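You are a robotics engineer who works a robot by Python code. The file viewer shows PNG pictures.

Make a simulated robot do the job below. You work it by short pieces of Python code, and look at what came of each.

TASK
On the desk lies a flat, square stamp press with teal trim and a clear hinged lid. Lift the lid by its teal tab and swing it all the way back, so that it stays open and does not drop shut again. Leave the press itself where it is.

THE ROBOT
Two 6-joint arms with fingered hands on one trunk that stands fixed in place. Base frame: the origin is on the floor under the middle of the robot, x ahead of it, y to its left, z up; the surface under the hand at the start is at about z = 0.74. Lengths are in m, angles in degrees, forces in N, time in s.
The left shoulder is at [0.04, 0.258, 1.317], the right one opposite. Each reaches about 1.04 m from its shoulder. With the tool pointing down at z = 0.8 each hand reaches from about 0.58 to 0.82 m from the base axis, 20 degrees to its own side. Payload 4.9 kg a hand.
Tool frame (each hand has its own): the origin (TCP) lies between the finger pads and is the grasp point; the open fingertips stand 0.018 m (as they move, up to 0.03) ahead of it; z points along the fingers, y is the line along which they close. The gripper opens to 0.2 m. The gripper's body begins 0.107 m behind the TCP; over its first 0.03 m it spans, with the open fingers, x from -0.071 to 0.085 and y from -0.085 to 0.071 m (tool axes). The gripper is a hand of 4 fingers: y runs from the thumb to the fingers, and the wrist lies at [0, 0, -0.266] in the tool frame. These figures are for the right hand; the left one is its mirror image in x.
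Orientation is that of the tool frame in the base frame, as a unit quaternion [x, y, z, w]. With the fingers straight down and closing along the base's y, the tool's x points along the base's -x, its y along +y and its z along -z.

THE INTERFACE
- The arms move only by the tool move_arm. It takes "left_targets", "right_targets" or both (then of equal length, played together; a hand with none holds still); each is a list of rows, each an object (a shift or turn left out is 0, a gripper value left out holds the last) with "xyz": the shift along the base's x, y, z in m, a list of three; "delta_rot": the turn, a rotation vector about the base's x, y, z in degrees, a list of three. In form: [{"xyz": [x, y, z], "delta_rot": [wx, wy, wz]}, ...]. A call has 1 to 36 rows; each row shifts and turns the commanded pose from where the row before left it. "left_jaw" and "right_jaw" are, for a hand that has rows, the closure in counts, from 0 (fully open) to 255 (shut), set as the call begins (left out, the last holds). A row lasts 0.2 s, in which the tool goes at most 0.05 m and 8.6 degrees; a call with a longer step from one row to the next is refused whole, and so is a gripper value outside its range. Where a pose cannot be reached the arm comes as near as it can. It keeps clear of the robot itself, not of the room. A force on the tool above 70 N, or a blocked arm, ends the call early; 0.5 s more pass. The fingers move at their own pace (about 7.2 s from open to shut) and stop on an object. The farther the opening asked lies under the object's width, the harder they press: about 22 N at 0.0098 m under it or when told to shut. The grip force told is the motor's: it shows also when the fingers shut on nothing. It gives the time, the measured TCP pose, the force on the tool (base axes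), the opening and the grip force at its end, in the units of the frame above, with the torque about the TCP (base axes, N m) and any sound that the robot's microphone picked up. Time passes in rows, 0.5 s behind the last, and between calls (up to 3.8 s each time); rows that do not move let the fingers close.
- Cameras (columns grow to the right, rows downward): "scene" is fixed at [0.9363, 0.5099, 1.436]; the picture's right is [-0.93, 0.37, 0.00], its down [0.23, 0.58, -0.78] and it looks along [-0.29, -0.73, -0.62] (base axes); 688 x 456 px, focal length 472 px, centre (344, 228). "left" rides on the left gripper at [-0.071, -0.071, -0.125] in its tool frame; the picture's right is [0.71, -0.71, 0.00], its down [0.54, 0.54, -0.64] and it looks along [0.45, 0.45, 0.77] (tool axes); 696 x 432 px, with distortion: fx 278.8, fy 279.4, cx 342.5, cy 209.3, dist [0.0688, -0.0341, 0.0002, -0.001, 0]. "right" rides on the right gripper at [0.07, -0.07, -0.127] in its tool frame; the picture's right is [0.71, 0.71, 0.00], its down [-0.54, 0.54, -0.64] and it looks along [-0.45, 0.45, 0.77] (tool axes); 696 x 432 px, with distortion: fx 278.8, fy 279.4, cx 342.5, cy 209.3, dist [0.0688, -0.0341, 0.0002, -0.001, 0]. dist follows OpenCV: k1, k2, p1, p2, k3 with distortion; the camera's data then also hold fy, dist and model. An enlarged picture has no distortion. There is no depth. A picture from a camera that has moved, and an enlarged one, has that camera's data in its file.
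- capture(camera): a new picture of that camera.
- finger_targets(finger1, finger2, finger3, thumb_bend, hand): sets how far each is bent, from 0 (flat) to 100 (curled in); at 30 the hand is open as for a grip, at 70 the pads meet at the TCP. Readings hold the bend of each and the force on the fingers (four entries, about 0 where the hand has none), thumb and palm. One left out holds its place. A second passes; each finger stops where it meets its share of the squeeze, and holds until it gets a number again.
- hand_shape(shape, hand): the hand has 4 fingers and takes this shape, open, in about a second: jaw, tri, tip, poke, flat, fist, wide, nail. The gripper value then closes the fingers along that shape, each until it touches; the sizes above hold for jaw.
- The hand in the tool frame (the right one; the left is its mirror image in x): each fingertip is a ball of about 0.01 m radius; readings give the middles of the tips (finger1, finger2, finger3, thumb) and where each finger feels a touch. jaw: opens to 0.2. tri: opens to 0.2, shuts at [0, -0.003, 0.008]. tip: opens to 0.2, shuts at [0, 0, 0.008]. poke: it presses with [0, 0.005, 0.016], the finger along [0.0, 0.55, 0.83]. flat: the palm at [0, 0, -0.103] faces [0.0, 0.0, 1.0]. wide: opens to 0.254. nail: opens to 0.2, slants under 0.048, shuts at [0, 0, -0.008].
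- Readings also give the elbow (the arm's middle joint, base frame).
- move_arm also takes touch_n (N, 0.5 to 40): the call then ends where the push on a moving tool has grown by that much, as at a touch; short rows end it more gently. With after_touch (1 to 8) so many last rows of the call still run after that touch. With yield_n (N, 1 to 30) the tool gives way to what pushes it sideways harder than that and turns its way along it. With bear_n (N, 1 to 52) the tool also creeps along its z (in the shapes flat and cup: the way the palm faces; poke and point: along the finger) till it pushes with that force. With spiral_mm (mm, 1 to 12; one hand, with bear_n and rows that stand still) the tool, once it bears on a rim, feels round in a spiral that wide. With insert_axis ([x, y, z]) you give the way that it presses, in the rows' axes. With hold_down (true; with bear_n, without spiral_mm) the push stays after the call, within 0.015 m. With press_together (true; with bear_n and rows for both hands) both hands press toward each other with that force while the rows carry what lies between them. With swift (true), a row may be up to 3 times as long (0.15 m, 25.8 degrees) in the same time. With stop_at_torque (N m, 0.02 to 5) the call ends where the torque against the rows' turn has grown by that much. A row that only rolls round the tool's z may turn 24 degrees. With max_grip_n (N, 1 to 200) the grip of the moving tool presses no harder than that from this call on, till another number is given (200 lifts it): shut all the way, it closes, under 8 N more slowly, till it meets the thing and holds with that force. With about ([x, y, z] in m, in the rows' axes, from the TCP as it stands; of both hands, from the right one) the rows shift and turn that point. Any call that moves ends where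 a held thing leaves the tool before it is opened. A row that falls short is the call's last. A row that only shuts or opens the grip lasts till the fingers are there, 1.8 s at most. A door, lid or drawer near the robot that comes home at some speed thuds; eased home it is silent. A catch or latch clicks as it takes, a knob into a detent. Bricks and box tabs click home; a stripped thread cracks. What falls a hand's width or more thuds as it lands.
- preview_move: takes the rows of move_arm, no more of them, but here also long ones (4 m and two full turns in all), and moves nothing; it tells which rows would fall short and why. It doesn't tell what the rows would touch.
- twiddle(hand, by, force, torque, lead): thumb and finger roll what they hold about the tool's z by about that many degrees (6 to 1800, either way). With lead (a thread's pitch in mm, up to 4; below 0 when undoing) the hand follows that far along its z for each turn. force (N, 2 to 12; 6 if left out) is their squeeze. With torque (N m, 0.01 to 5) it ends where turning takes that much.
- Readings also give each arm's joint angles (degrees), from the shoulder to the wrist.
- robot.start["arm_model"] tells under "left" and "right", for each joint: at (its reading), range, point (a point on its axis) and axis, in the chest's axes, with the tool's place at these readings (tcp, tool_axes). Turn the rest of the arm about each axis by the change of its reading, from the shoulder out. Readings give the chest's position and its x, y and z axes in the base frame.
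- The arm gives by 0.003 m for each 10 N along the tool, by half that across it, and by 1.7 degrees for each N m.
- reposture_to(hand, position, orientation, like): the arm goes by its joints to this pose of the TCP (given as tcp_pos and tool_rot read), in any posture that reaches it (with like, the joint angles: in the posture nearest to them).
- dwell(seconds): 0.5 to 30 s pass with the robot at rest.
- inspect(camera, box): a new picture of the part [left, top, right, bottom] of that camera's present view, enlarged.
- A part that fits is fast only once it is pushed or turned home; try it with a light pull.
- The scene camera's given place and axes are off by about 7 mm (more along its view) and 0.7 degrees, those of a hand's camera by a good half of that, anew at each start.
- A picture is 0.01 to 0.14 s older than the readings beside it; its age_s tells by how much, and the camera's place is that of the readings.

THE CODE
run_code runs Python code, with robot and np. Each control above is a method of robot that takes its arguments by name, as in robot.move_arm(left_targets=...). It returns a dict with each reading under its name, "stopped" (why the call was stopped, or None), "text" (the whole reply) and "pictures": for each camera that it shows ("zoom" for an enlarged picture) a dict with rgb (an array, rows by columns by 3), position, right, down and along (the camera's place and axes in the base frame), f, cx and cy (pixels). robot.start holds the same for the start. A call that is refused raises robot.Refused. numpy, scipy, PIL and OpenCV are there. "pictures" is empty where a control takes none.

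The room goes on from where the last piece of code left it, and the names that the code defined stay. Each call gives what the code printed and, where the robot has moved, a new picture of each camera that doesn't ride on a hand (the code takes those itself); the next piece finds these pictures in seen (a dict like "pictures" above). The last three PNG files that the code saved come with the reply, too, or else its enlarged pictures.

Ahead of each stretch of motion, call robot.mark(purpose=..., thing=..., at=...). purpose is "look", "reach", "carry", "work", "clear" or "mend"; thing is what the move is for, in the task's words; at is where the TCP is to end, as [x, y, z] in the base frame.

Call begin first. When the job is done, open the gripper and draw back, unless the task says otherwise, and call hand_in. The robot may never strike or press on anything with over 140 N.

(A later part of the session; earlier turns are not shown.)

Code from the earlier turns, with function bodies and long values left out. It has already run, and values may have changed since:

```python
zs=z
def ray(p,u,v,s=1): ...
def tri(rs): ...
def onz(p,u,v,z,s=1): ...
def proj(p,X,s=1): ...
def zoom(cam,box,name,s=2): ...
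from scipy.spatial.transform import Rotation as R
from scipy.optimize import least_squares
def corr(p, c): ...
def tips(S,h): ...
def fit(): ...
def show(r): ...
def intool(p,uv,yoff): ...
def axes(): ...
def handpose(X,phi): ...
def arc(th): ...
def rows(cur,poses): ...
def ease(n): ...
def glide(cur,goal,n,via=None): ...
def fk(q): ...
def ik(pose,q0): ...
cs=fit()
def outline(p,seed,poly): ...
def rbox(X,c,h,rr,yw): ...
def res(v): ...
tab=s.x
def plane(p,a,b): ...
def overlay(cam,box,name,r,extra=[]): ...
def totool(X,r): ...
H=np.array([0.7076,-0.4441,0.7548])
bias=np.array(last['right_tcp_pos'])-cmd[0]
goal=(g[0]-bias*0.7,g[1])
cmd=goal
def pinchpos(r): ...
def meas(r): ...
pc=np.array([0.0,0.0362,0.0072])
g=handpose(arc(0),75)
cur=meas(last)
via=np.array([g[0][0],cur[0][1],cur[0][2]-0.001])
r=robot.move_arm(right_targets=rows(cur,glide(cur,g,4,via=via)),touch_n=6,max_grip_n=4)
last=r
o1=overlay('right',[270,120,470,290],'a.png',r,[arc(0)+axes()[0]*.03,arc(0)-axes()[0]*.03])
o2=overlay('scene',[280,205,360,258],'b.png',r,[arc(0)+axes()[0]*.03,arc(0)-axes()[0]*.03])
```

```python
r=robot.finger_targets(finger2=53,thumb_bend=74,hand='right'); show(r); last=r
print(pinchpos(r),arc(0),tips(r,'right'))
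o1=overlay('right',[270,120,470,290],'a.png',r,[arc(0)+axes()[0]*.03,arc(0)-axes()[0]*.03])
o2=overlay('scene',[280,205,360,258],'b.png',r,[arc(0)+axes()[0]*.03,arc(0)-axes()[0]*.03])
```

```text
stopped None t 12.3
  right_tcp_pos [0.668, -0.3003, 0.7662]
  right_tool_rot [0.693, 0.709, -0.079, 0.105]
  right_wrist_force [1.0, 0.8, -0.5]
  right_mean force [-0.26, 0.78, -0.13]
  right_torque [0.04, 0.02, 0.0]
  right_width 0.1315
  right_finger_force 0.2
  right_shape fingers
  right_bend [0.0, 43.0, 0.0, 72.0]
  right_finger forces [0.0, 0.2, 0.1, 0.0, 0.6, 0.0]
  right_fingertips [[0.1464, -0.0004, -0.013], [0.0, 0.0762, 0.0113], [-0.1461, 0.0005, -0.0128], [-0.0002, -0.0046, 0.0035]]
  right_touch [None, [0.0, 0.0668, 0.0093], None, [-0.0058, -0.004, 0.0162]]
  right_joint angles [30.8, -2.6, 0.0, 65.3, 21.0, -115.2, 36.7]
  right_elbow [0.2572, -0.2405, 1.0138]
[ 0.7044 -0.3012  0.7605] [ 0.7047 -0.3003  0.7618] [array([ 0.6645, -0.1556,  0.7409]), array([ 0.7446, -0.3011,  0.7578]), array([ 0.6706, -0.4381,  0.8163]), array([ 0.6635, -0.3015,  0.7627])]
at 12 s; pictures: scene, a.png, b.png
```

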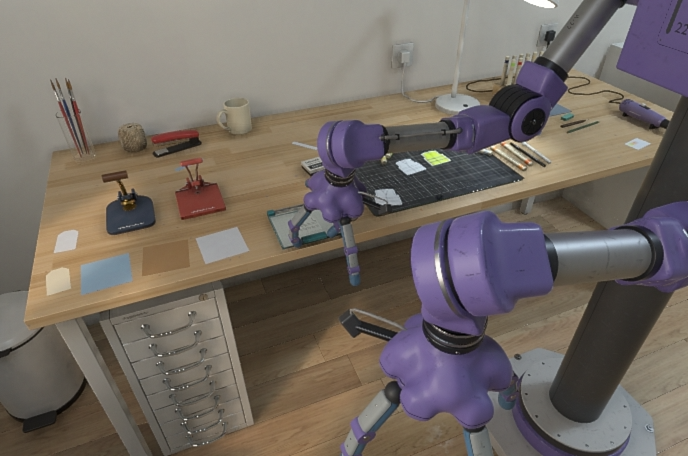

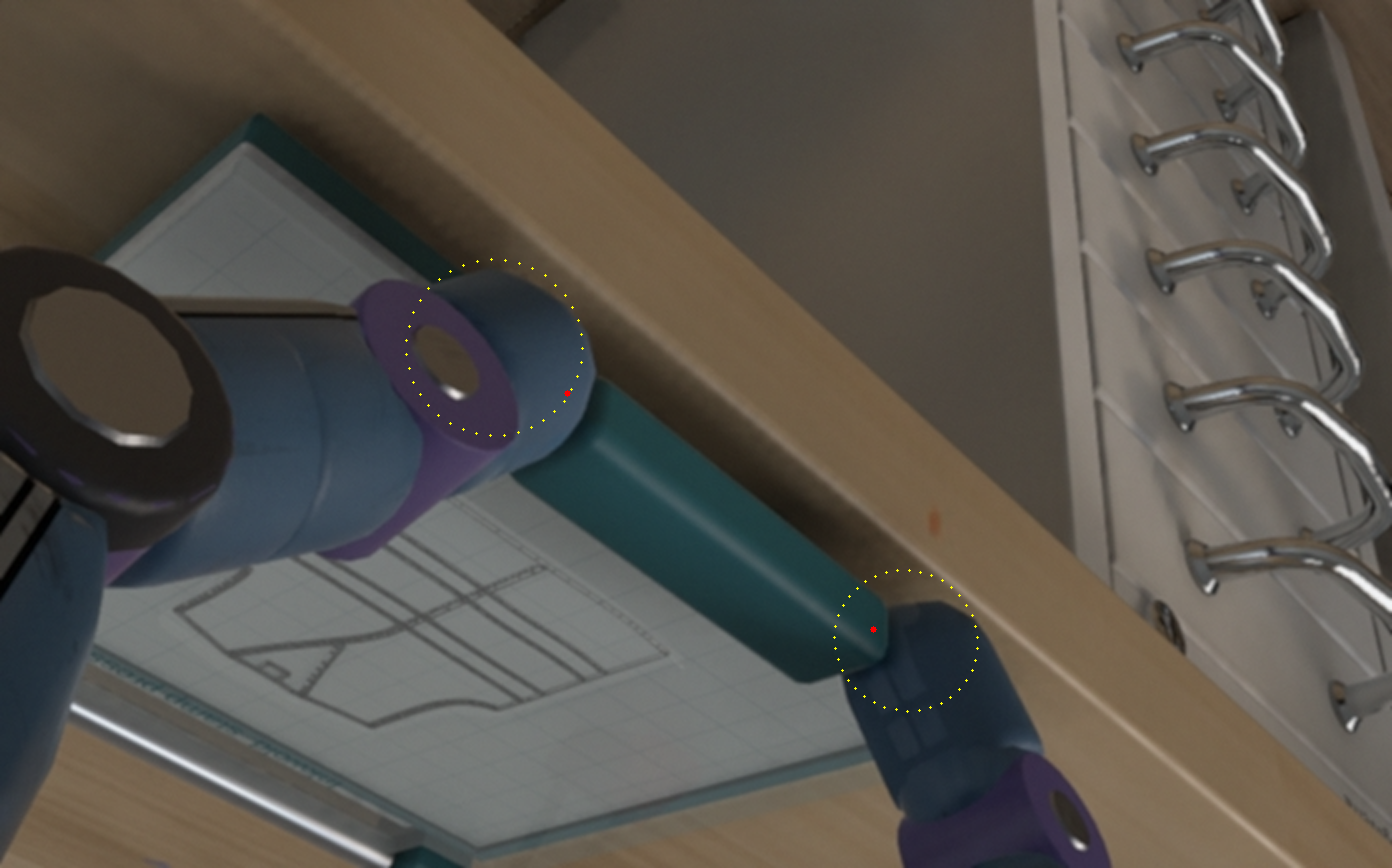

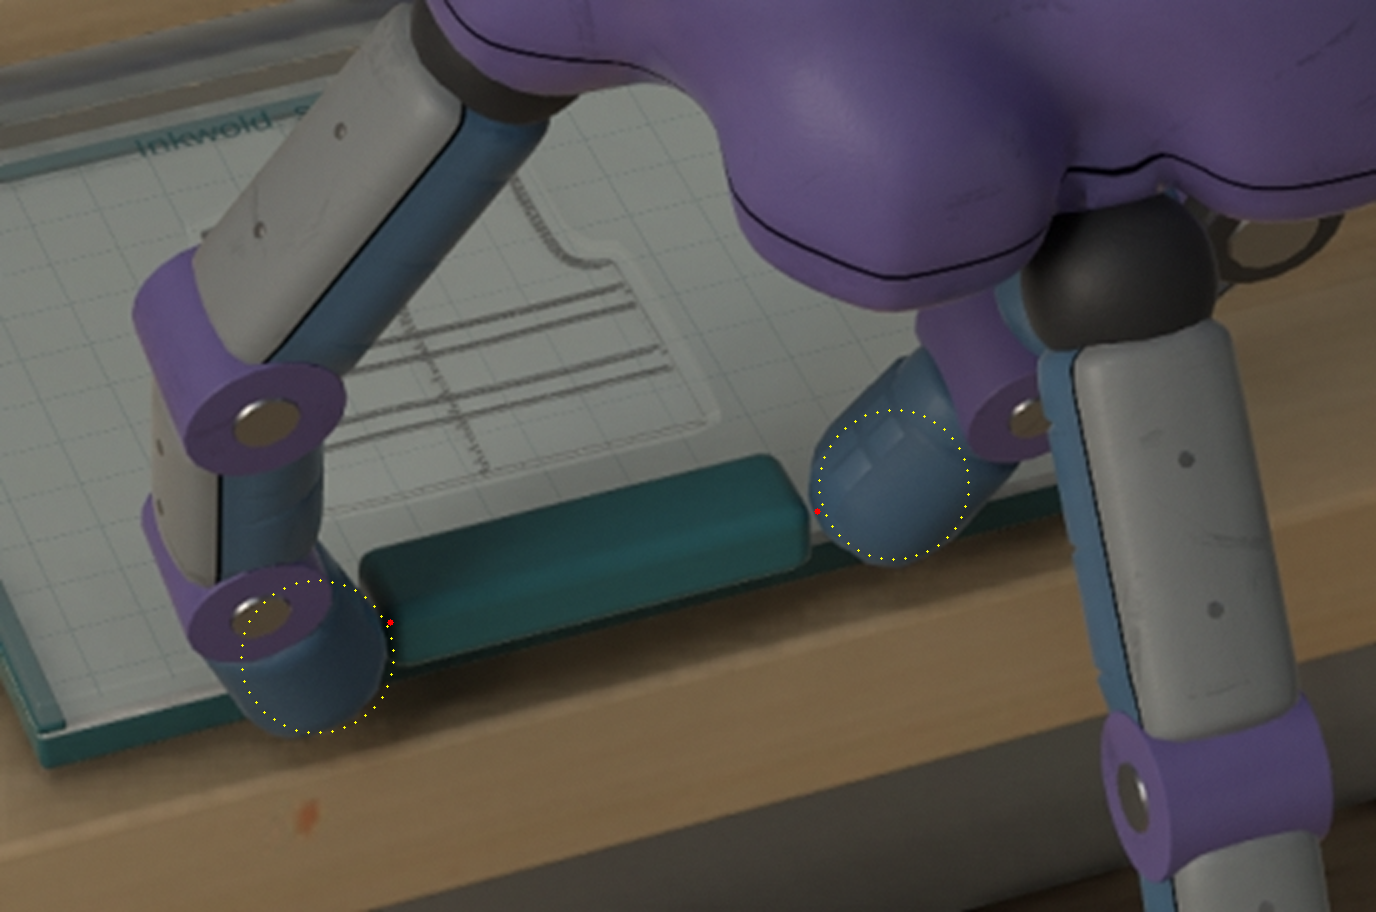

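```python
r=robot.dwell(seconds=1.0); show(r); last=r
print(pinchpos(r),arc(0),tips(r,'right'))
o1=overlay('right',[270,120,470,290],'a.png',r,[arc(0)+axes()[0]*.03,arc(0)-axes()[0]*.03])
o2=overlay('scene',[280,205,360,258],'b.png',r,[arc(0)+axes()[0]*.03,arc(0)-axes()[0]*.03])
```

```text
stopped None t 13.3
  right_tcp_pos [0.6682, -0.3003, 0.7662]
  right_tool_rot [0.693, 0.709, -0.079, 0.105]
  right_wrist_force [1.4, -0.5, -0.1]
  right_mean force [0.58, 0.41, 0.13]
  right_torque [0.0, 0.0, 0.01]
  right_width 0.1314
  right_finger_force 0.9
  right_shape fingers
  right_bend [0.0, 44.0, 0.0, 72.0]
  right_finger forces [0.1, 1.2, 0.0, 0.1, 0.4, 0.1]
  right_fingertips [[0.1464, -0.0004, -0.013], [-0.0002, 0.0744, 0.011], [-0.1461, 0.0005, -0.0128], [0.0005, -0.0037, 0.0044]]
  right_touch [None, [-0.0007, 0.0666, 0.0099], None, [0.0, 0.0058, 0.0039]]
  right_joint angles [30.9, -2.6, 0.0, 65.2, 21.0, -115.2, 36.7]
  right_elbow [0.2572, -0.2405, 1.0138]
[ 0.7046 -0.3012  0.7605] [ 0.7047 -0.3003  0.7618] [array([ 0.6647, -0.1556,  0.7409]), array([ 0.743 , -0.3013,  0.7581]), array([ 0.6708, -0.4381,  0.8163]), array([ 0.6647, -0.3011,  0.7617])]
at 13 s; pictures: scene, a.png, b.png
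```

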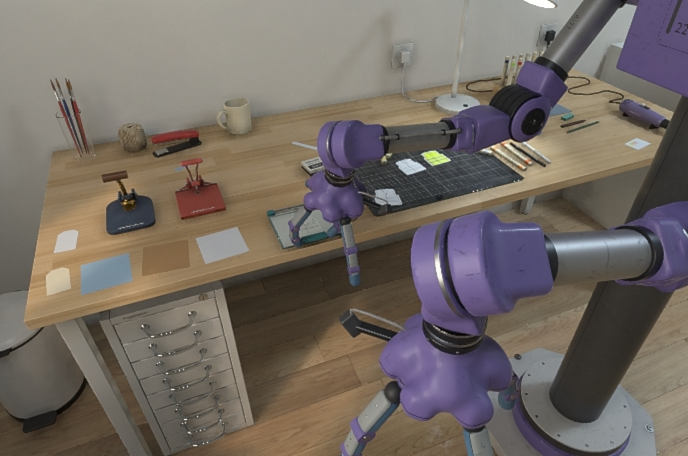

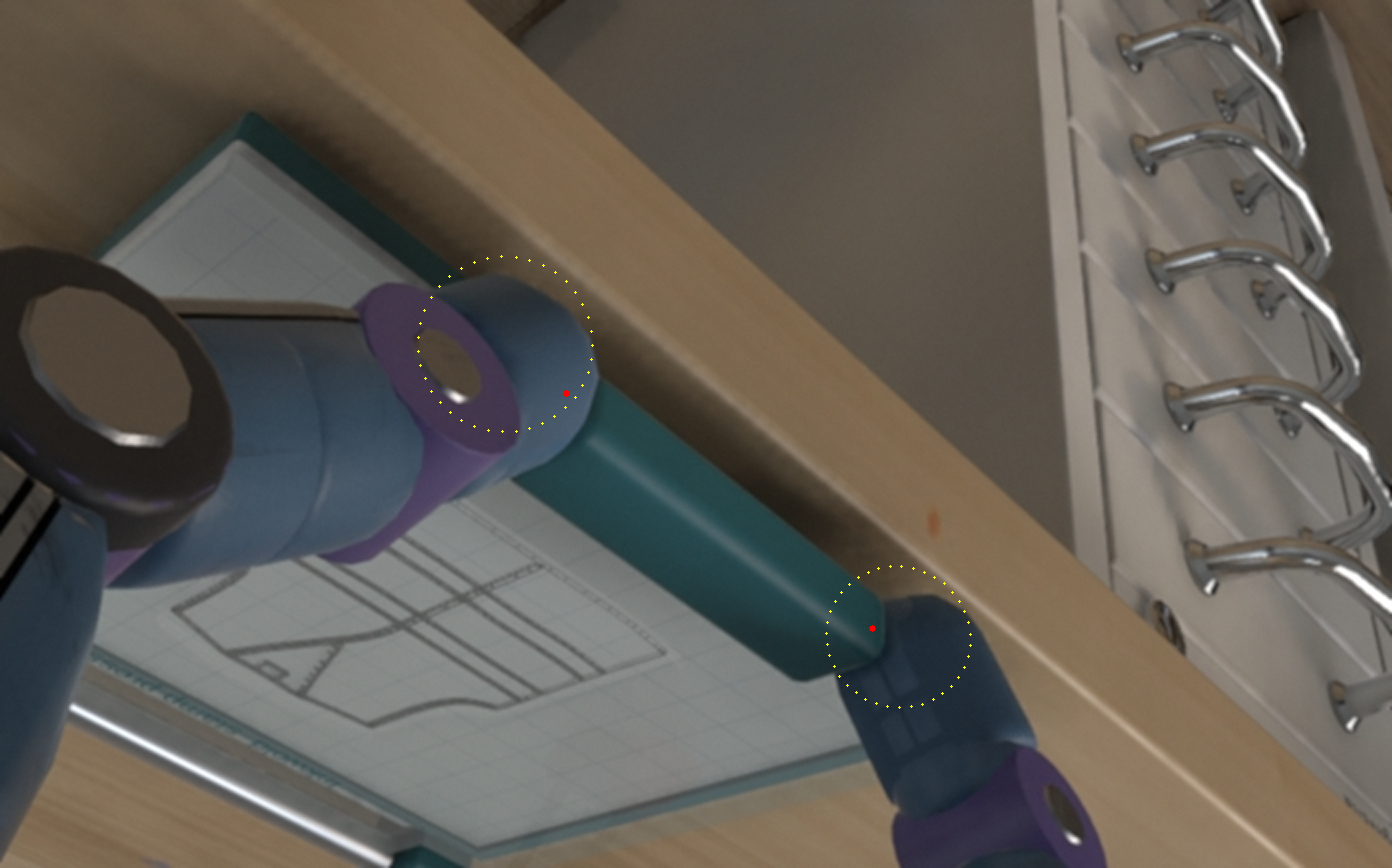

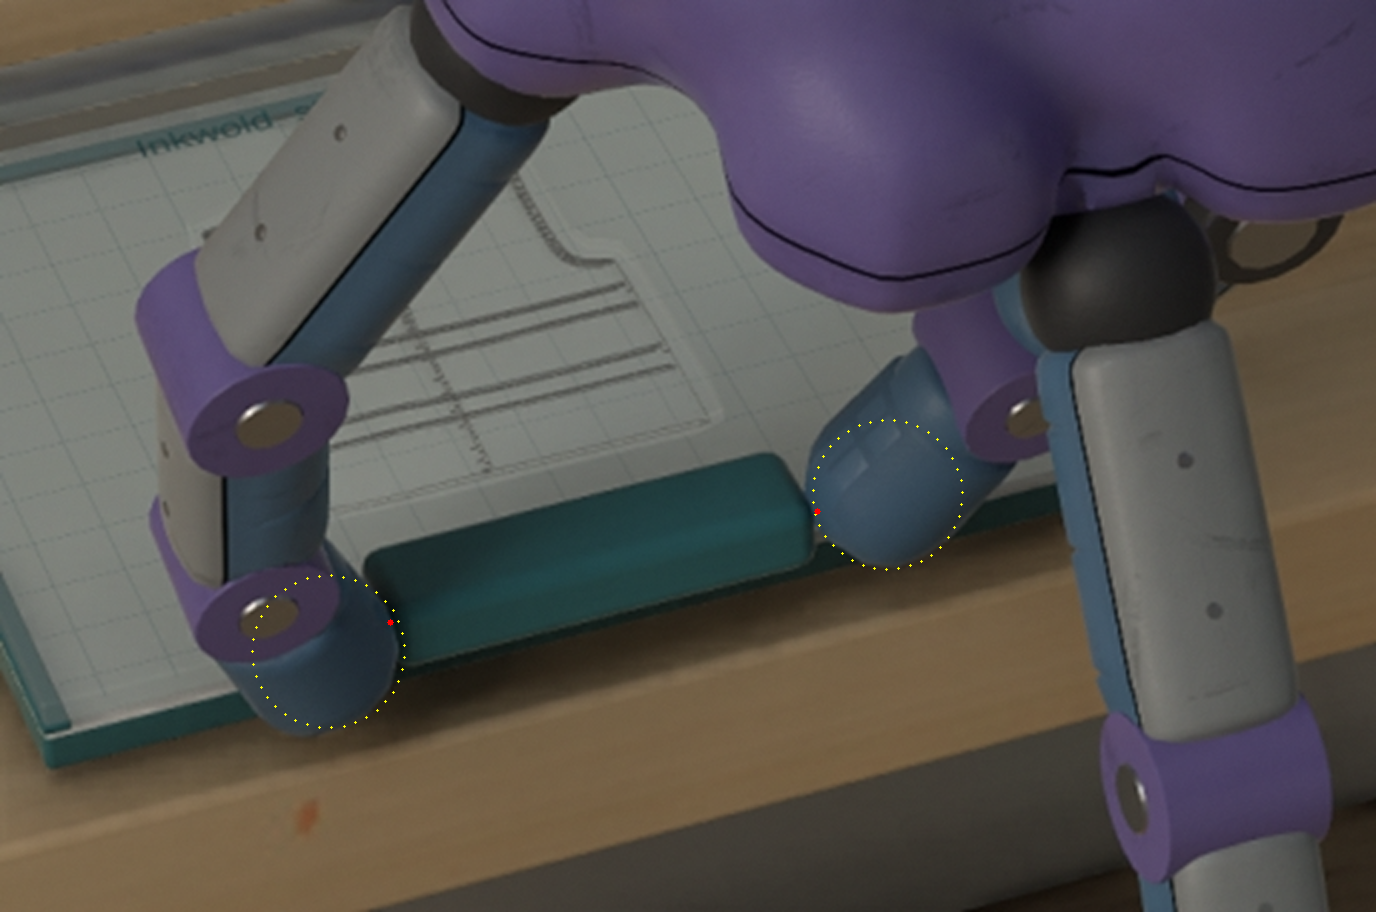

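```python
r=robot.finger_targets(finger2=56,thumb_bend=82,hand='right'); show(r); last=r
print(pinchpos(r),arc(0),tips(r,'right'))
o1=overlay('right',[270,120,470,290],'a.png',r,[arc(0)+axes()[0]*.03,arc(0)-axes()[0]*.03])
o2=overlay('scene',[280,205,360,258],'b.png',r,[arc(0)+axes()[0]*.03,arc(0)-axes()[0]*.03])
```

```text
stopped None t 14.2
  right_tcp_pos [0.668, -0.3003, 0.7661]
  right_tool_rot [0.693, 0.708, -0.078, 0.106]
  right_wrist_force [-0.6, 0.1, 0.4]
  right_mean force [-0.74, 0.1, -0.02]
  right_torque [0.0, -0.1, 0.01]
  right_width 0.1313
  right_finger_force 3.5
  right_shape fingers
  right_bend [0.0, 44.0, 0.0, 73.0]
  right_finger forces [0.0, 2.8, 0.1, 0.0, 3.6, 0.1]
  right_fingertips [[0.1464, -0.0004, -0.013], [0.0002, 0.0747, 0.0097], [-0.1461, 0.0005, -0.0128], [-0.0006, -0.0002, 0.0015]]
  right_touch [None, [-0.0001, 0.0667, 0.0098], None, [0.0001, 0.0072, 0.0015]]
  right_joint angles [30.7, -2.6, 0.0, 65.4, 20.9, -115.1, 36.7]
  right_elbow [0.2576, -0.2396, 1.0147]
[ 0.7045 -0.3012  0.7605] [ 0.7047 -0.3003  0.7618] [array([ 0.6647, -0.1556,  0.7408]), array([ 0.743 , -0.3006,  0.7594]), array([ 0.6703, -0.4381,  0.8162]), array([ 0.6679, -0.3013,  0.7648])]
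at 14 s; pictures: scene, a.png, b.png
```

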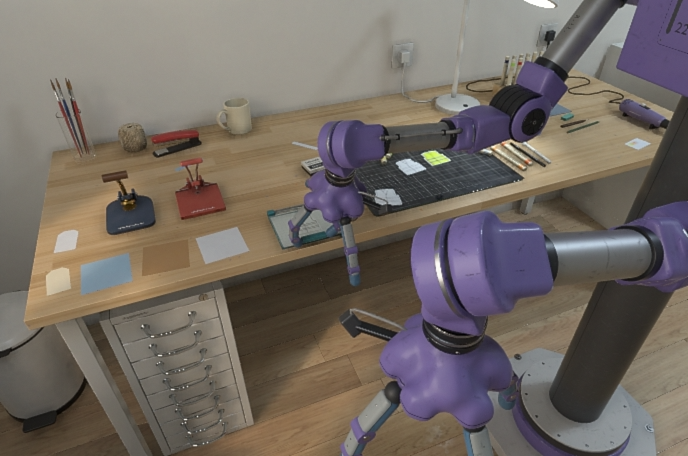

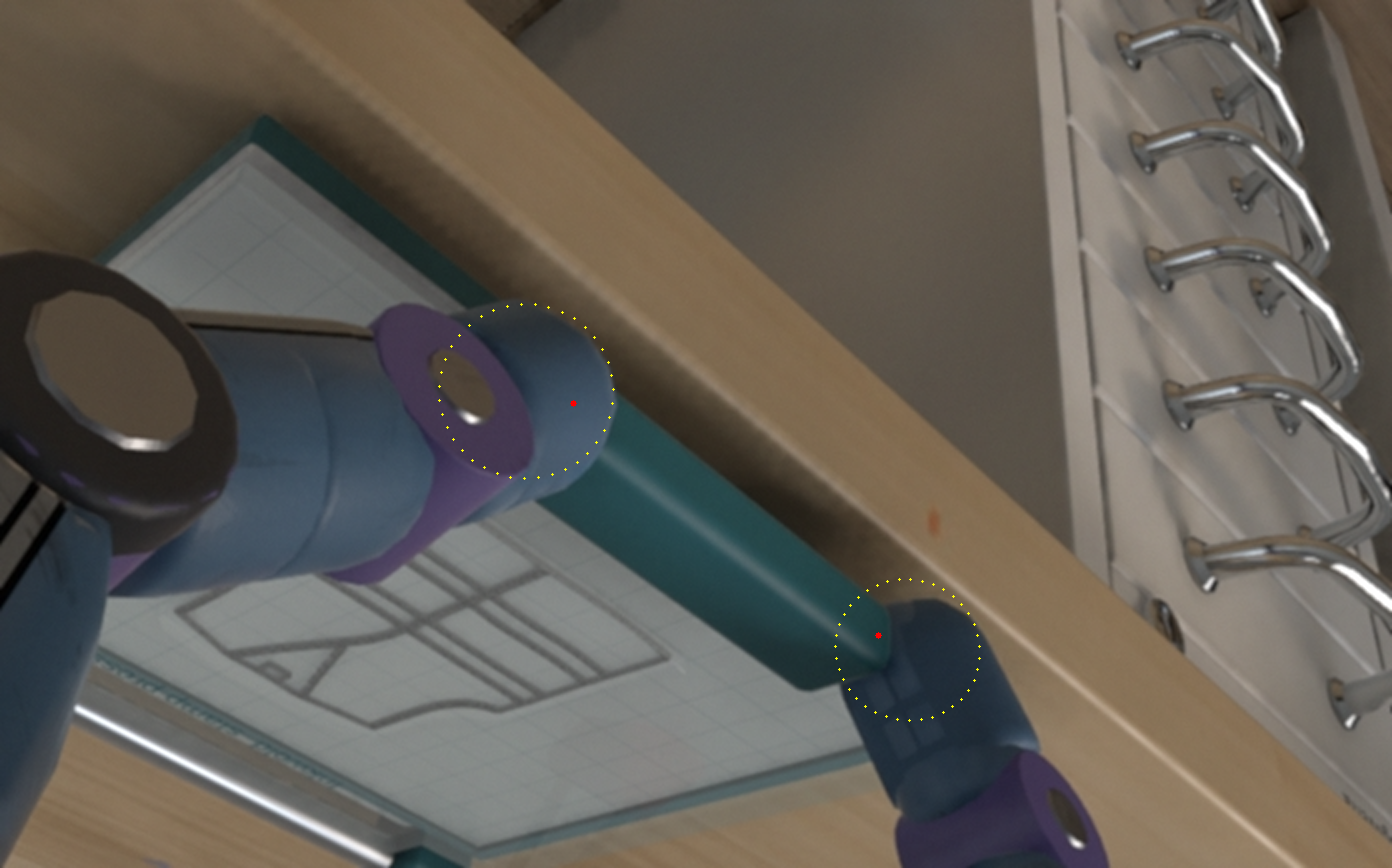

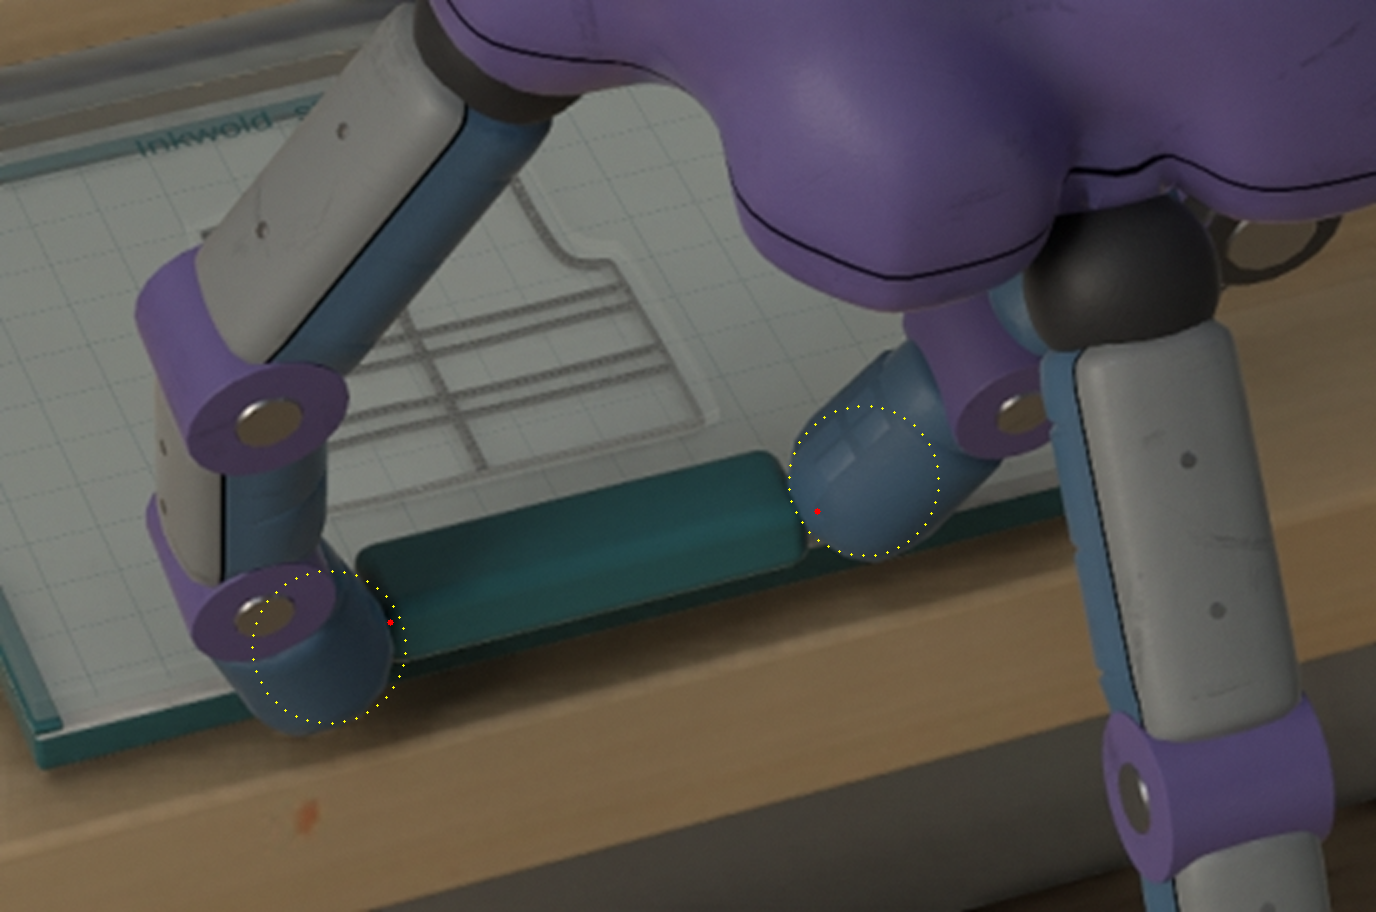

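```python
for k,a,b in [('f2 distal pin',(264,616),(1066,816)),('thumb distal pin',(1026,412),(463,386)),('thumb mid pin',(1272,243),(112,370))]:
    x,e=tri([ray(corr(o2,cs['s']),*a,2),ray(corr(o1,cs['r']),*b,2)]);print(k,totool(x,last),np.round(e,4))
    for cam,p,uv in (('s',o2,a),('r',o1,b)):
        o,d=ray(corr(p,cs[cam]),*uv,2); o_=totool(o,last); d_=totool(o+d,last)-o_
        print('   ',cam,o_+d_*(0.0113-o_[0])/d_[0])
o3=overlay('right',[370,225,500,385],'a.png',last)
o4=overlay('scene',[286,224,336,252],'b.png',last)
pl_=robot.capture(camera='left')['pictures']['left']
```

```text
f2 distal pin [ 0.01    0.0885 -0.0159] [0.0009 0.0009]
    s [ 0.0113  0.0887 -0.0162]
    r [ 0.0113  0.0837 -0.02  ]
thumb distal pin [ 0.0087 -0.0166 -0.0204] [0.0009 0.0009]
    s [ 0.0113 -0.0157 -0.0224]
    r [ 0.0113 -0.0192 -0.0266]
thumb mid pin [ 0.0088 -0.0479 -0.0468] [0.0019 0.0019]
    s [ 0.0113 -0.0472 -0.0468]
    r [ 0.0113 -0.0492 -0.053 ]
at 14 s; pictures: a.png, b.png
```

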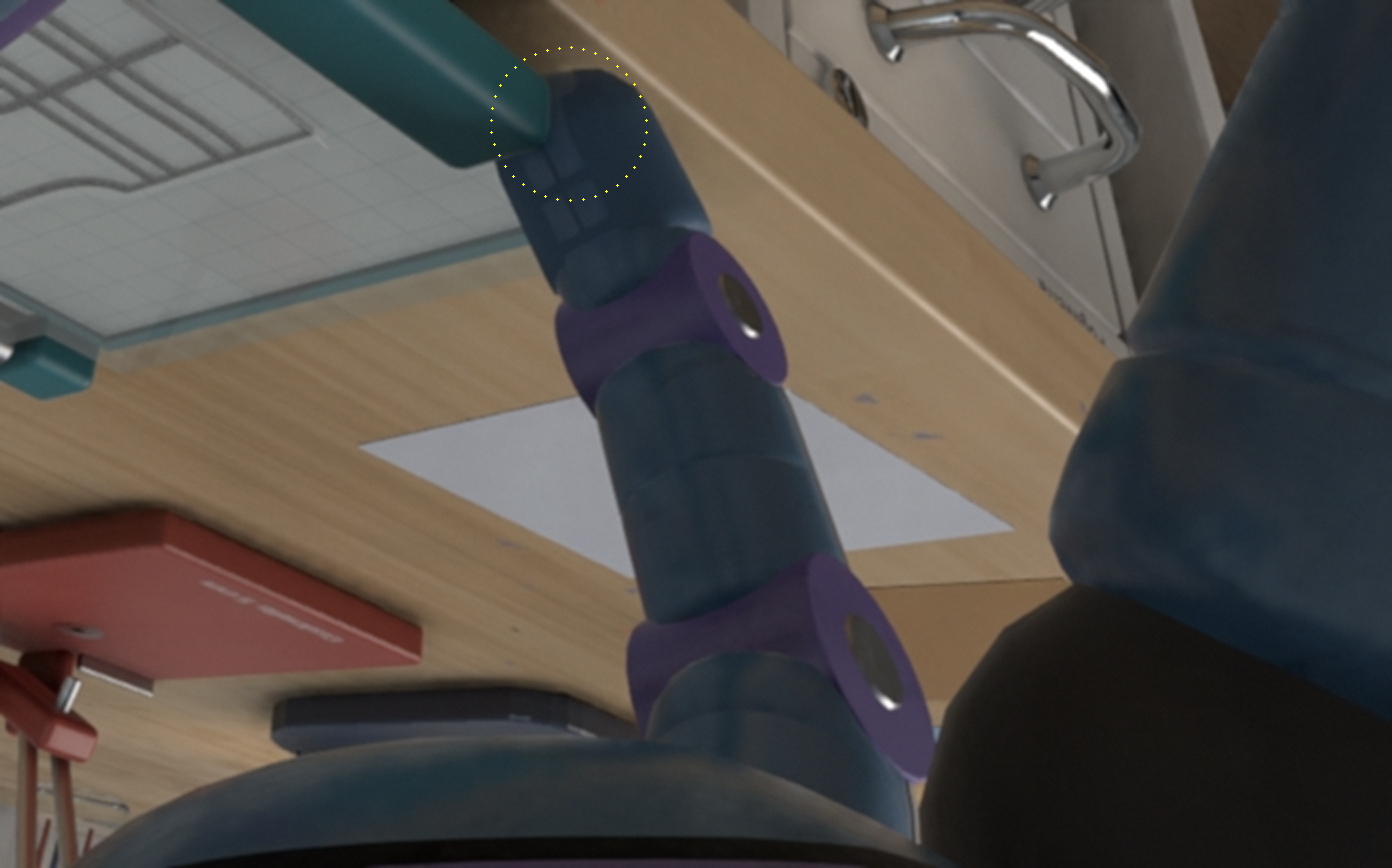

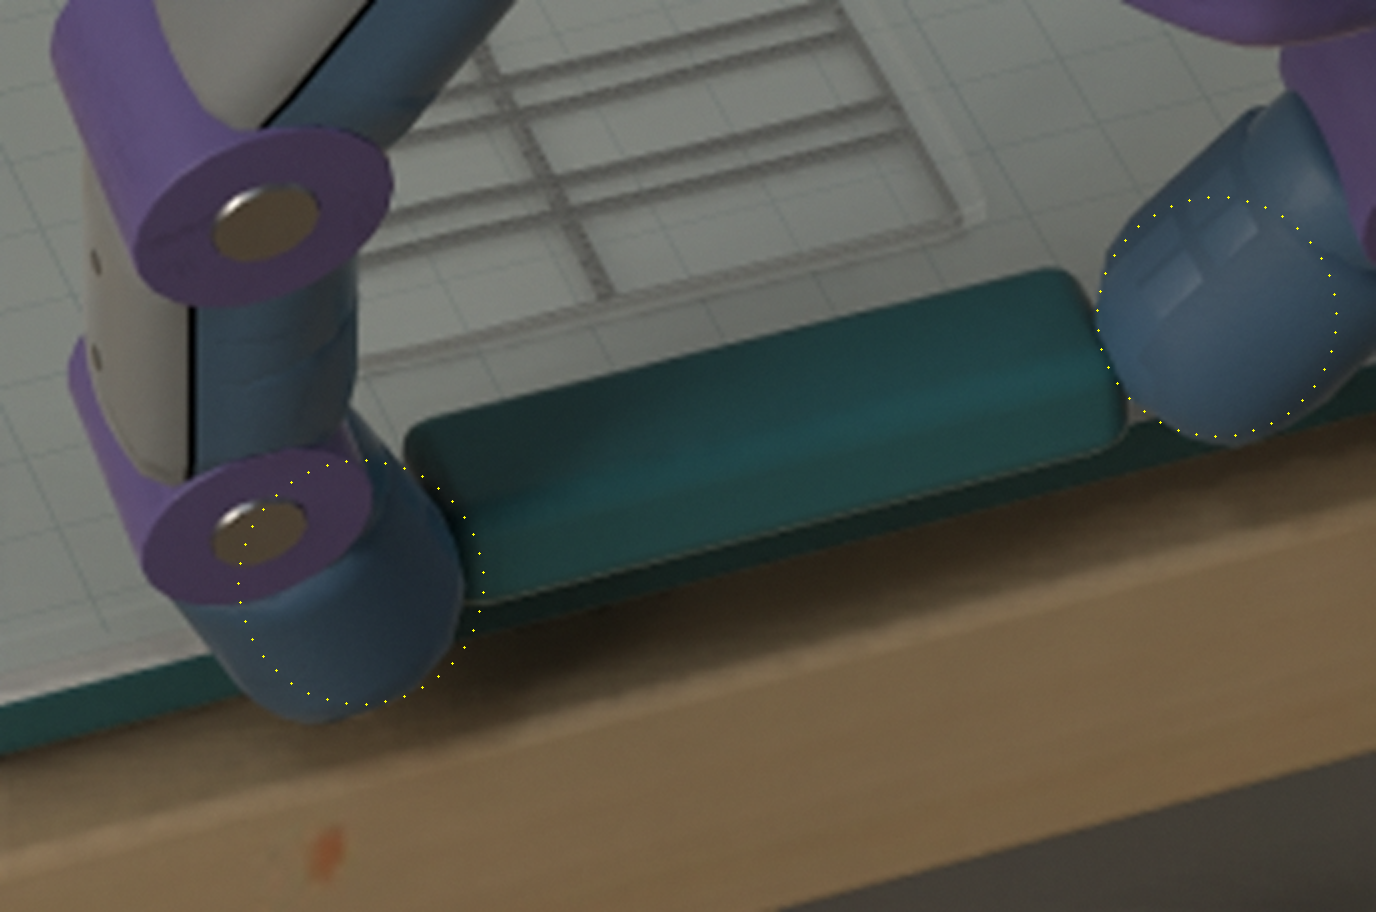

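```python
P0,Q0=meas(last)
pc=np.array([0,0.0375,0.0056]); lam=6.2
X0=P0+Q0.apply(pc); U0=Q0.apply([0,np.cos(np.radians(lam)),np.sin(np.radians(lam))]); print(X0,U0)
def swing(th,dphi=None):
    a,f,u=axes()
    if dphi is None: dphi=np.interp(th,[0,150,176],[0,22,20])
    L=R.from_rotvec(a*np.radians(th)); Sp=R.from_rotvec(-U0*np.radians(th-dphi))
    Q=L*Sp*Q0; X=H+L.apply(X0-H)
    return X-Q.apply(pc),Q
t=robot.preview_move(right_targets=rows(swing(0),[swing(x) for x in np.arange(5,176,5)]))['text'];print(t)
assert 'every row' in t
def ramp(a,b,step=4.0):
    n=int(np.ceil(abs(b-a)/step))+2
    w=np.ones(n);w[0]=w[-1]=.35;w[1]=w[-2]=.7
    return a+(b-a)*np.cumsum(w)/w.sum()
def go(a,b,**k):
    robot.mark(purpose='work',thing='lid of the stamp press, by its teal tab',at=[float(v) for v in swing(b)[0]])
    r=robot.move_arm(right_targets=rows(swing(a),[swing(x) for x in ramp(a,b)]),**k); show(r)
    print('pose error',np.array(r['right_tcp_pos'])-swing(b)[0]); return r
last=r=go(0,55)
basepts=[onz(corr(zs,cs['s']),*uv,z,2) for uv,z in (((1132,598),.7487),((1131,617),.7436),((443,795),.7436),((295,362),.759),((872,230),.759))]
o1=overlay('right',[230,60,490,290],'a.png',r,basepts)
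o2=overlay('scene',[245,160,385,255],'b.png',r,basepts)
```

```text
[ 0.7057 -0.3008  0.7621] [ 0.9977 -0.0018 -0.068 ]
every row is in reach
right fingertips at the last pose, as now bent (base frame): [[0.664, -0.445, 0.786], [0.75, -0.585, 0.763], [0.681, -0.736, 0.759], [0.675, -0.589, 0.759]]
stopped stopped in row 16 (right hand): the held thing left the tool; the commanded pose is now the measured one t 17.8
  right_tcp_pos [0.6707, -0.3688, 0.88]
  right_tool_rot [0.676, 0.734, -0.02, 0.06]
  right_wrist_force [0.4, -0.7, 0.3]
  right_torque [0.02, -0.01, 0.05]
  right_width 0.1309
  right_finger_force 1.0
  right_shape fingers
  right_bend [0.0, 44.0, 0.0, 75.0]
  right_finger forces [0.0, 1.0, 0.1, 0.0, 0.2, 0.0]
  right_fingertips [[0.1464, -0.0004, -0.013], [0.0006, 0.0744, 0.0113], [-0.1461, 0.0005, -0.0128], [0.0002, 0.0038, -0.0007]]
  right_touch [None, [0.0024, 0.0661, 0.0101], None, None]
  right_joint angles [34.0, 9.5, 0.0, 77.2, 53.9, -137.3, 42.7]
  right_elbow [0.2721, -0.319, 1.0289]
pose error [ 0.0013  0.0012 -0.    ]
at 18 s; pictures: scene, a.png, b.png
```

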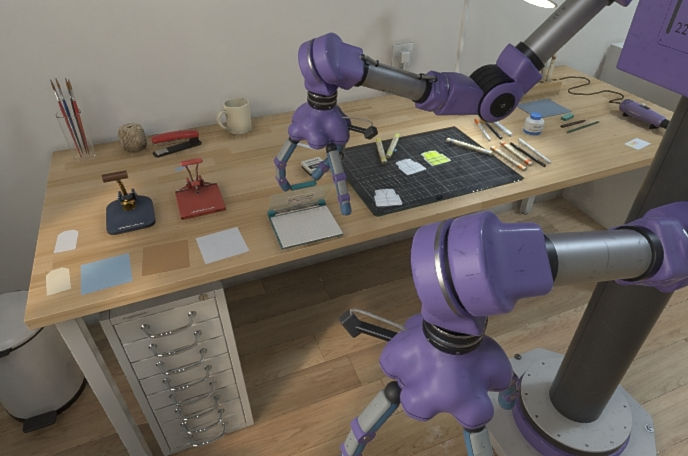

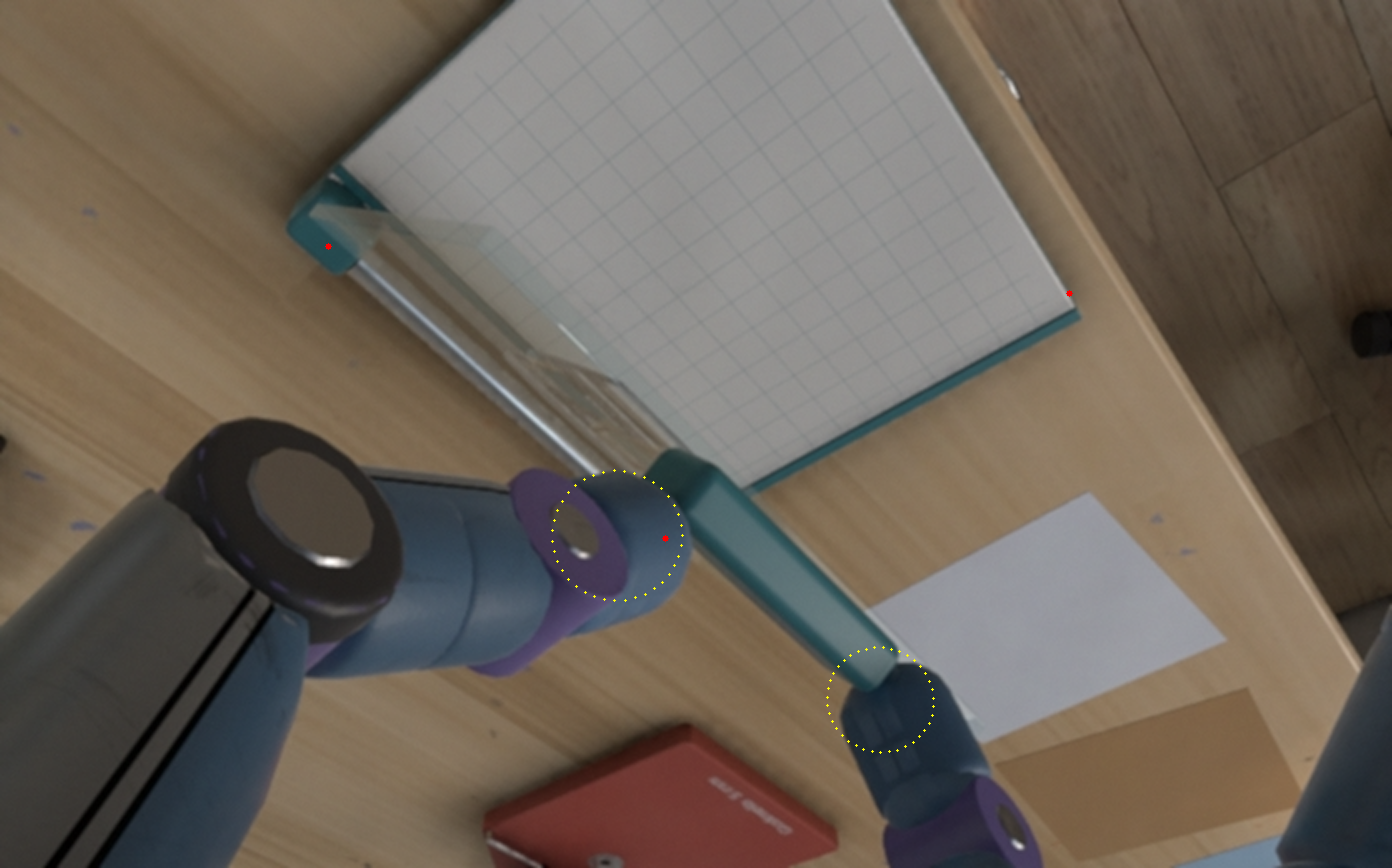

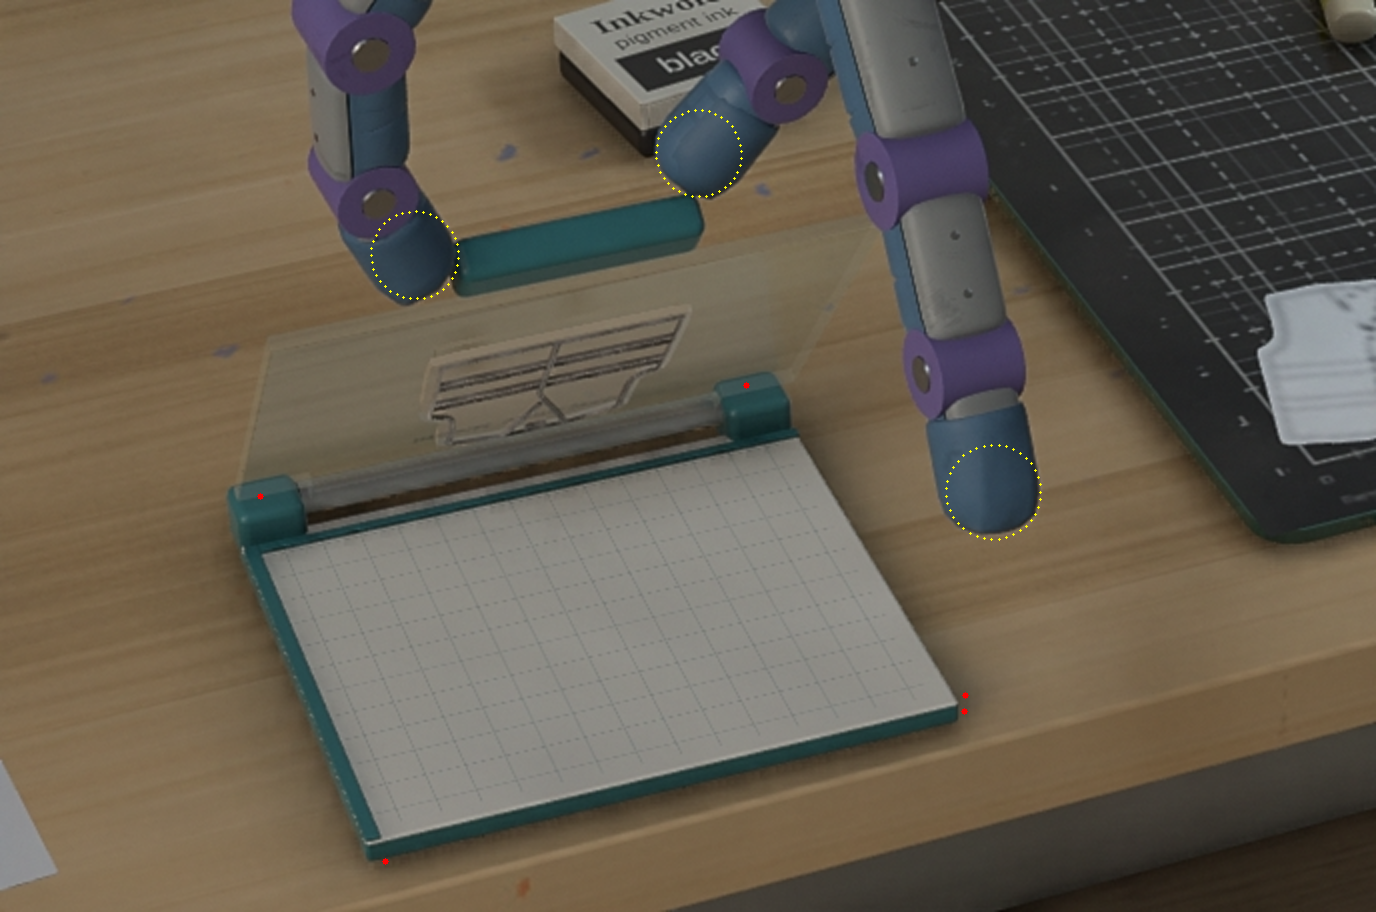

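```python
o1=overlay('right',[300,150,440,270],'a.png',last,basepts)
o2=overlay('scene',[270,165,340,211],'b.png',last,basepts)
print(tips(last,'right'))
print(robot.preview_move(right_targets=[{'xyz':[0,0,0]}])['text'])
```

```text
[array([ 0.658 , -0.2224,  0.876 ]), array([ 0.7454, -0.3631,  0.8726]), array([ 0.6819, -0.512 ,  0.9095]), array([ 0.6744, -0.3682,  0.8809])]
every row is in reach
right fingertips at the last pose, as now bent (base frame): [[0.658, -0.223, 0.877], [0.745, -0.363, 0.873], [0.682, -0.513, 0.91], [0.675, -0.369, 0.882]]
at 18 s; pictures: scene, a.png, b.png
```

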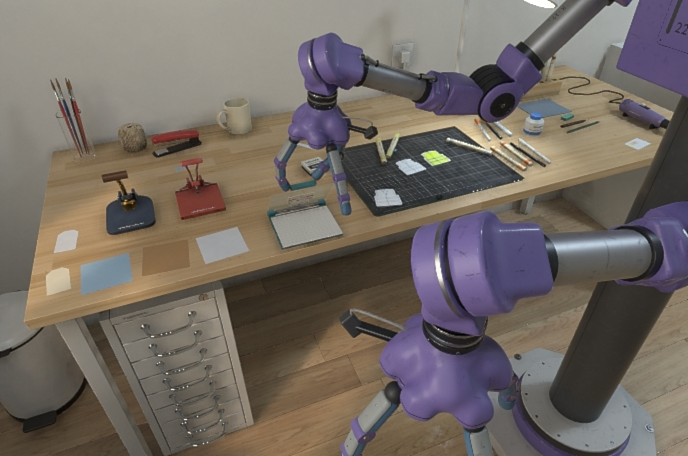

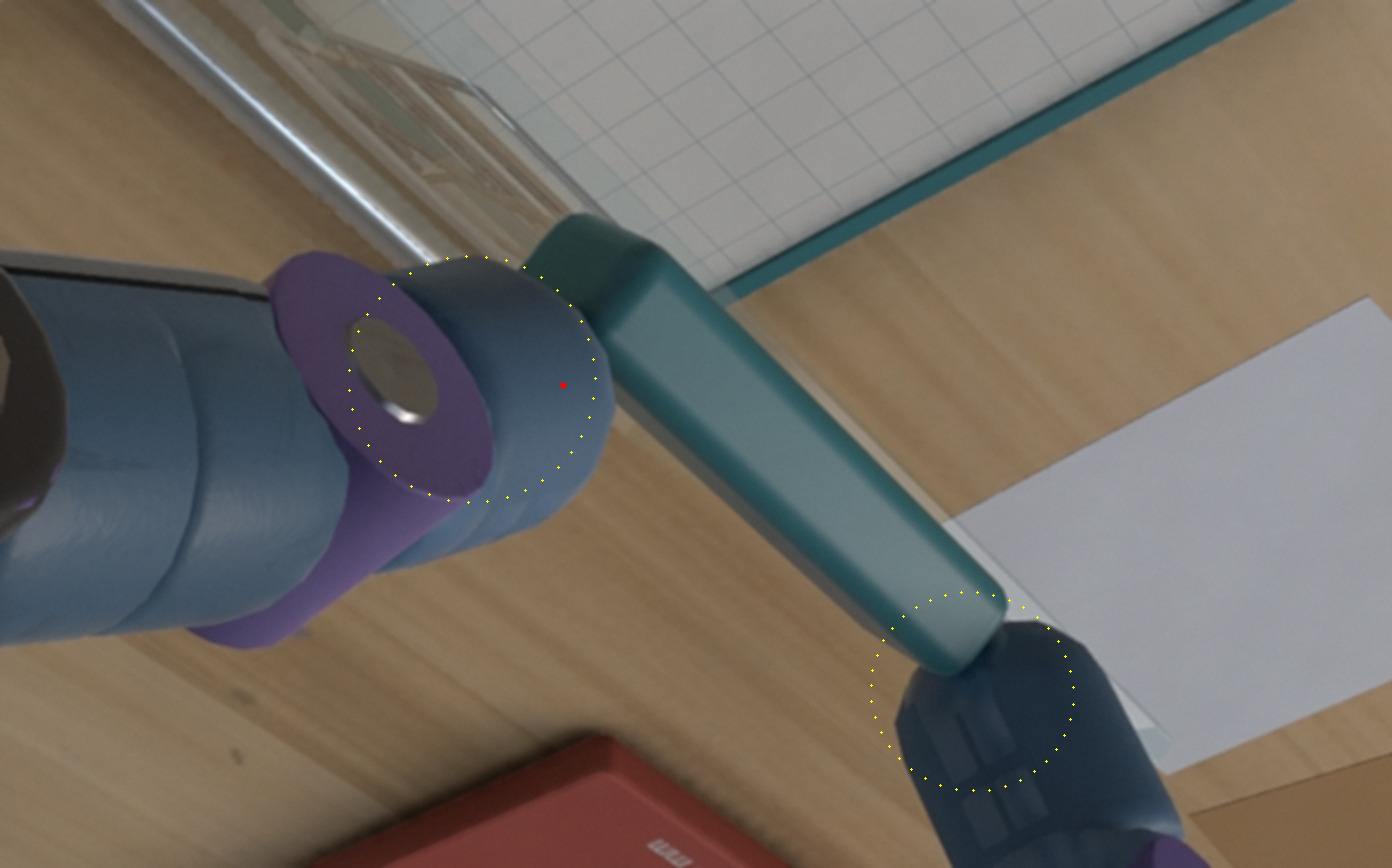

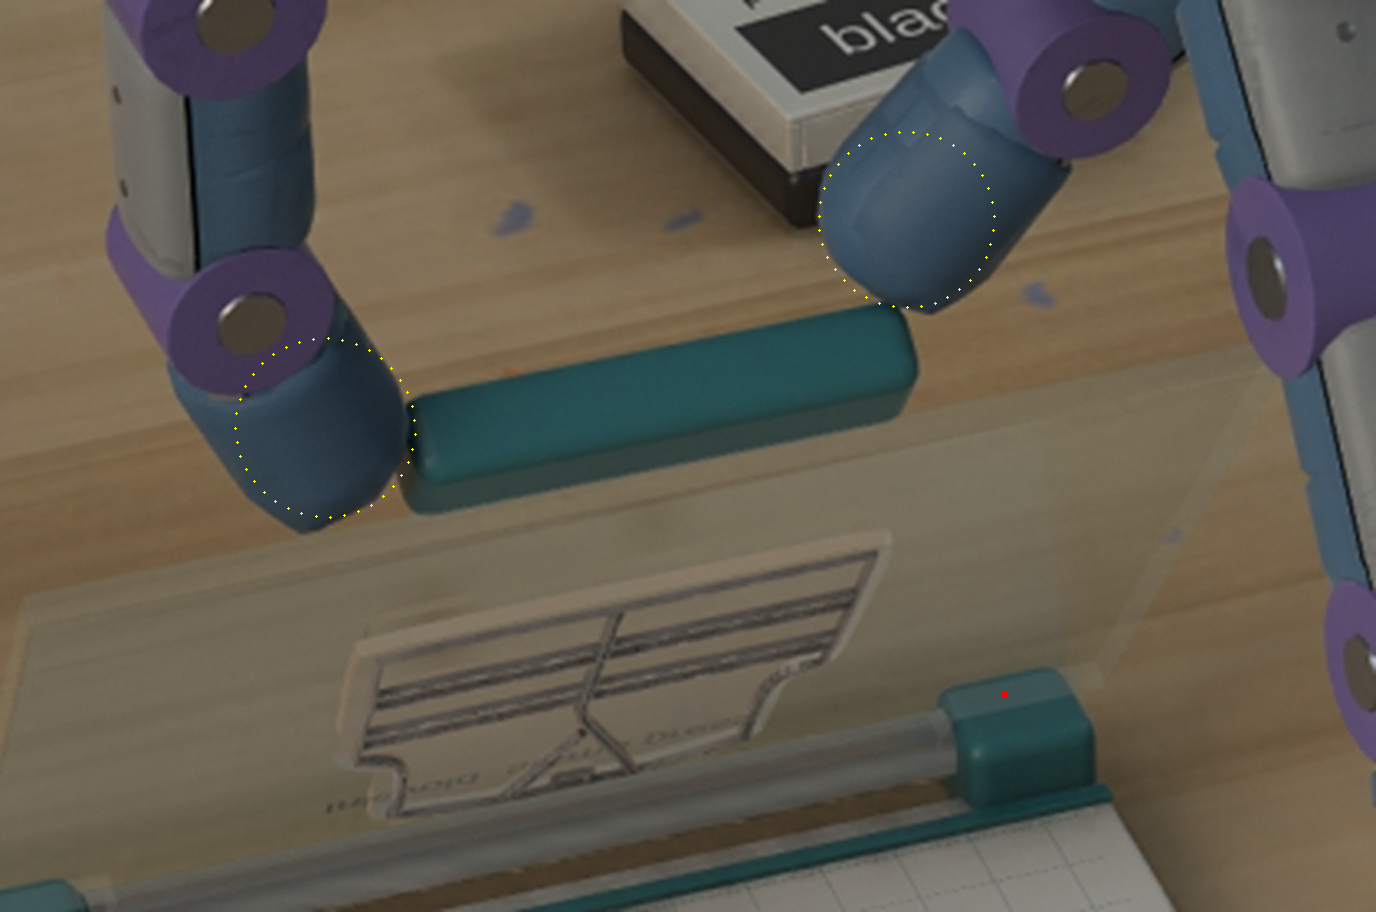

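```python
def fit_tab(sil,th0,c0):
    def res(v):
        Rt=R.from_euler('z',v[4])*R.from_euler('x',v[3]); out=[]
        for p,l in sil:
            for uv in l:
                o,d=ray(p,*uv,2); t0=(v[:3]-o)@d
                X=o+np.outer(t0+np.linspace(-.045,.045,901),d)
                out.append(rbox(Rt.inv().apply(X-v[:3]),np.zeros(3),tab[3:6],tab[6],0).min())
        return np.r_[np.array(out)*1000,(v[3]-np.radians(th0))*3]
    s=least_squares(res,np.r_[c0,np.radians(th0),.01],x_scale=[.001]*3+[.02]*2)
    print('tab',s.x[:3],np.degrees(s.x[3:]),np.std(s.fun)); return s.x[:3],R.from_euler('z',s.x[4])*R.from_euler('x',s.x[3])
sil=[(corr(o1,cs['r']),[(527,265),(560,220),(585,212),(660,247),(800,385),(995,585),(1007,610),(985,648),(955,675),(930,667),(780,535),(630,398)]),
(corr(o2,cs['s']),[(418,396),(650,349),(885,302),(908,320),(918,368),(905,405),(885,423),(650,470),(425,514),(405,500)])]
ct,Rt=fit_tab(sil,52,[.707,-.362,.869])
print('angle',np.degrees(np.arctan2(ct[2]-H[2],ct[1]-H[1])-np.arctan2(.0063,.1406)),'r',np.hypot(*(ct-H)[1:]))
print('tab in tool',totool(ct,last))
for X in tips(last,'right'): print(Rt.inv().apply(X-ct))
P1,Q1=meas(last)
print('touch',Rt.inv().apply(P1+Q1.apply(last['right_touch'][1])-ct))
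for k,a,b in [('f2',(320,435),(995,715)),('th',(912,217),(485,392))]:
    x,e=tri([ray(corr(o2,cs['s']),*a,2),ray(corr(o1,cs['r']),*b,2)]);print(k,Rt.inv().apply(x-ct),totool(x,last),np.round(e,4))
```

```text
tab [ 0.708  -0.3608  0.8682] [54.2363 -0.6833] 0.3837596949703449
angle 51.11504184900719 r 0.14069878266858277
tab in tool [0.0064 0.0372 0.0131]
[-0.0517  0.0869 -0.1072]
[0.0374 0.0025 0.0041]
[-0.0243 -0.055   0.1472]
[-0.0335  0.0057  0.0138]
touch [0.0289 0.0036 0.0036]
f2 [0.039  0.0049 0.0036] [0.0021 0.0763 0.0096] [0.001 0.001]
th [-0.0334  0.0079  0.0136] [ 0.0014  0.0041 -0.0025] [0.0004 0.0004]
at 18 s; pictures: none, as the robot has not moved
```

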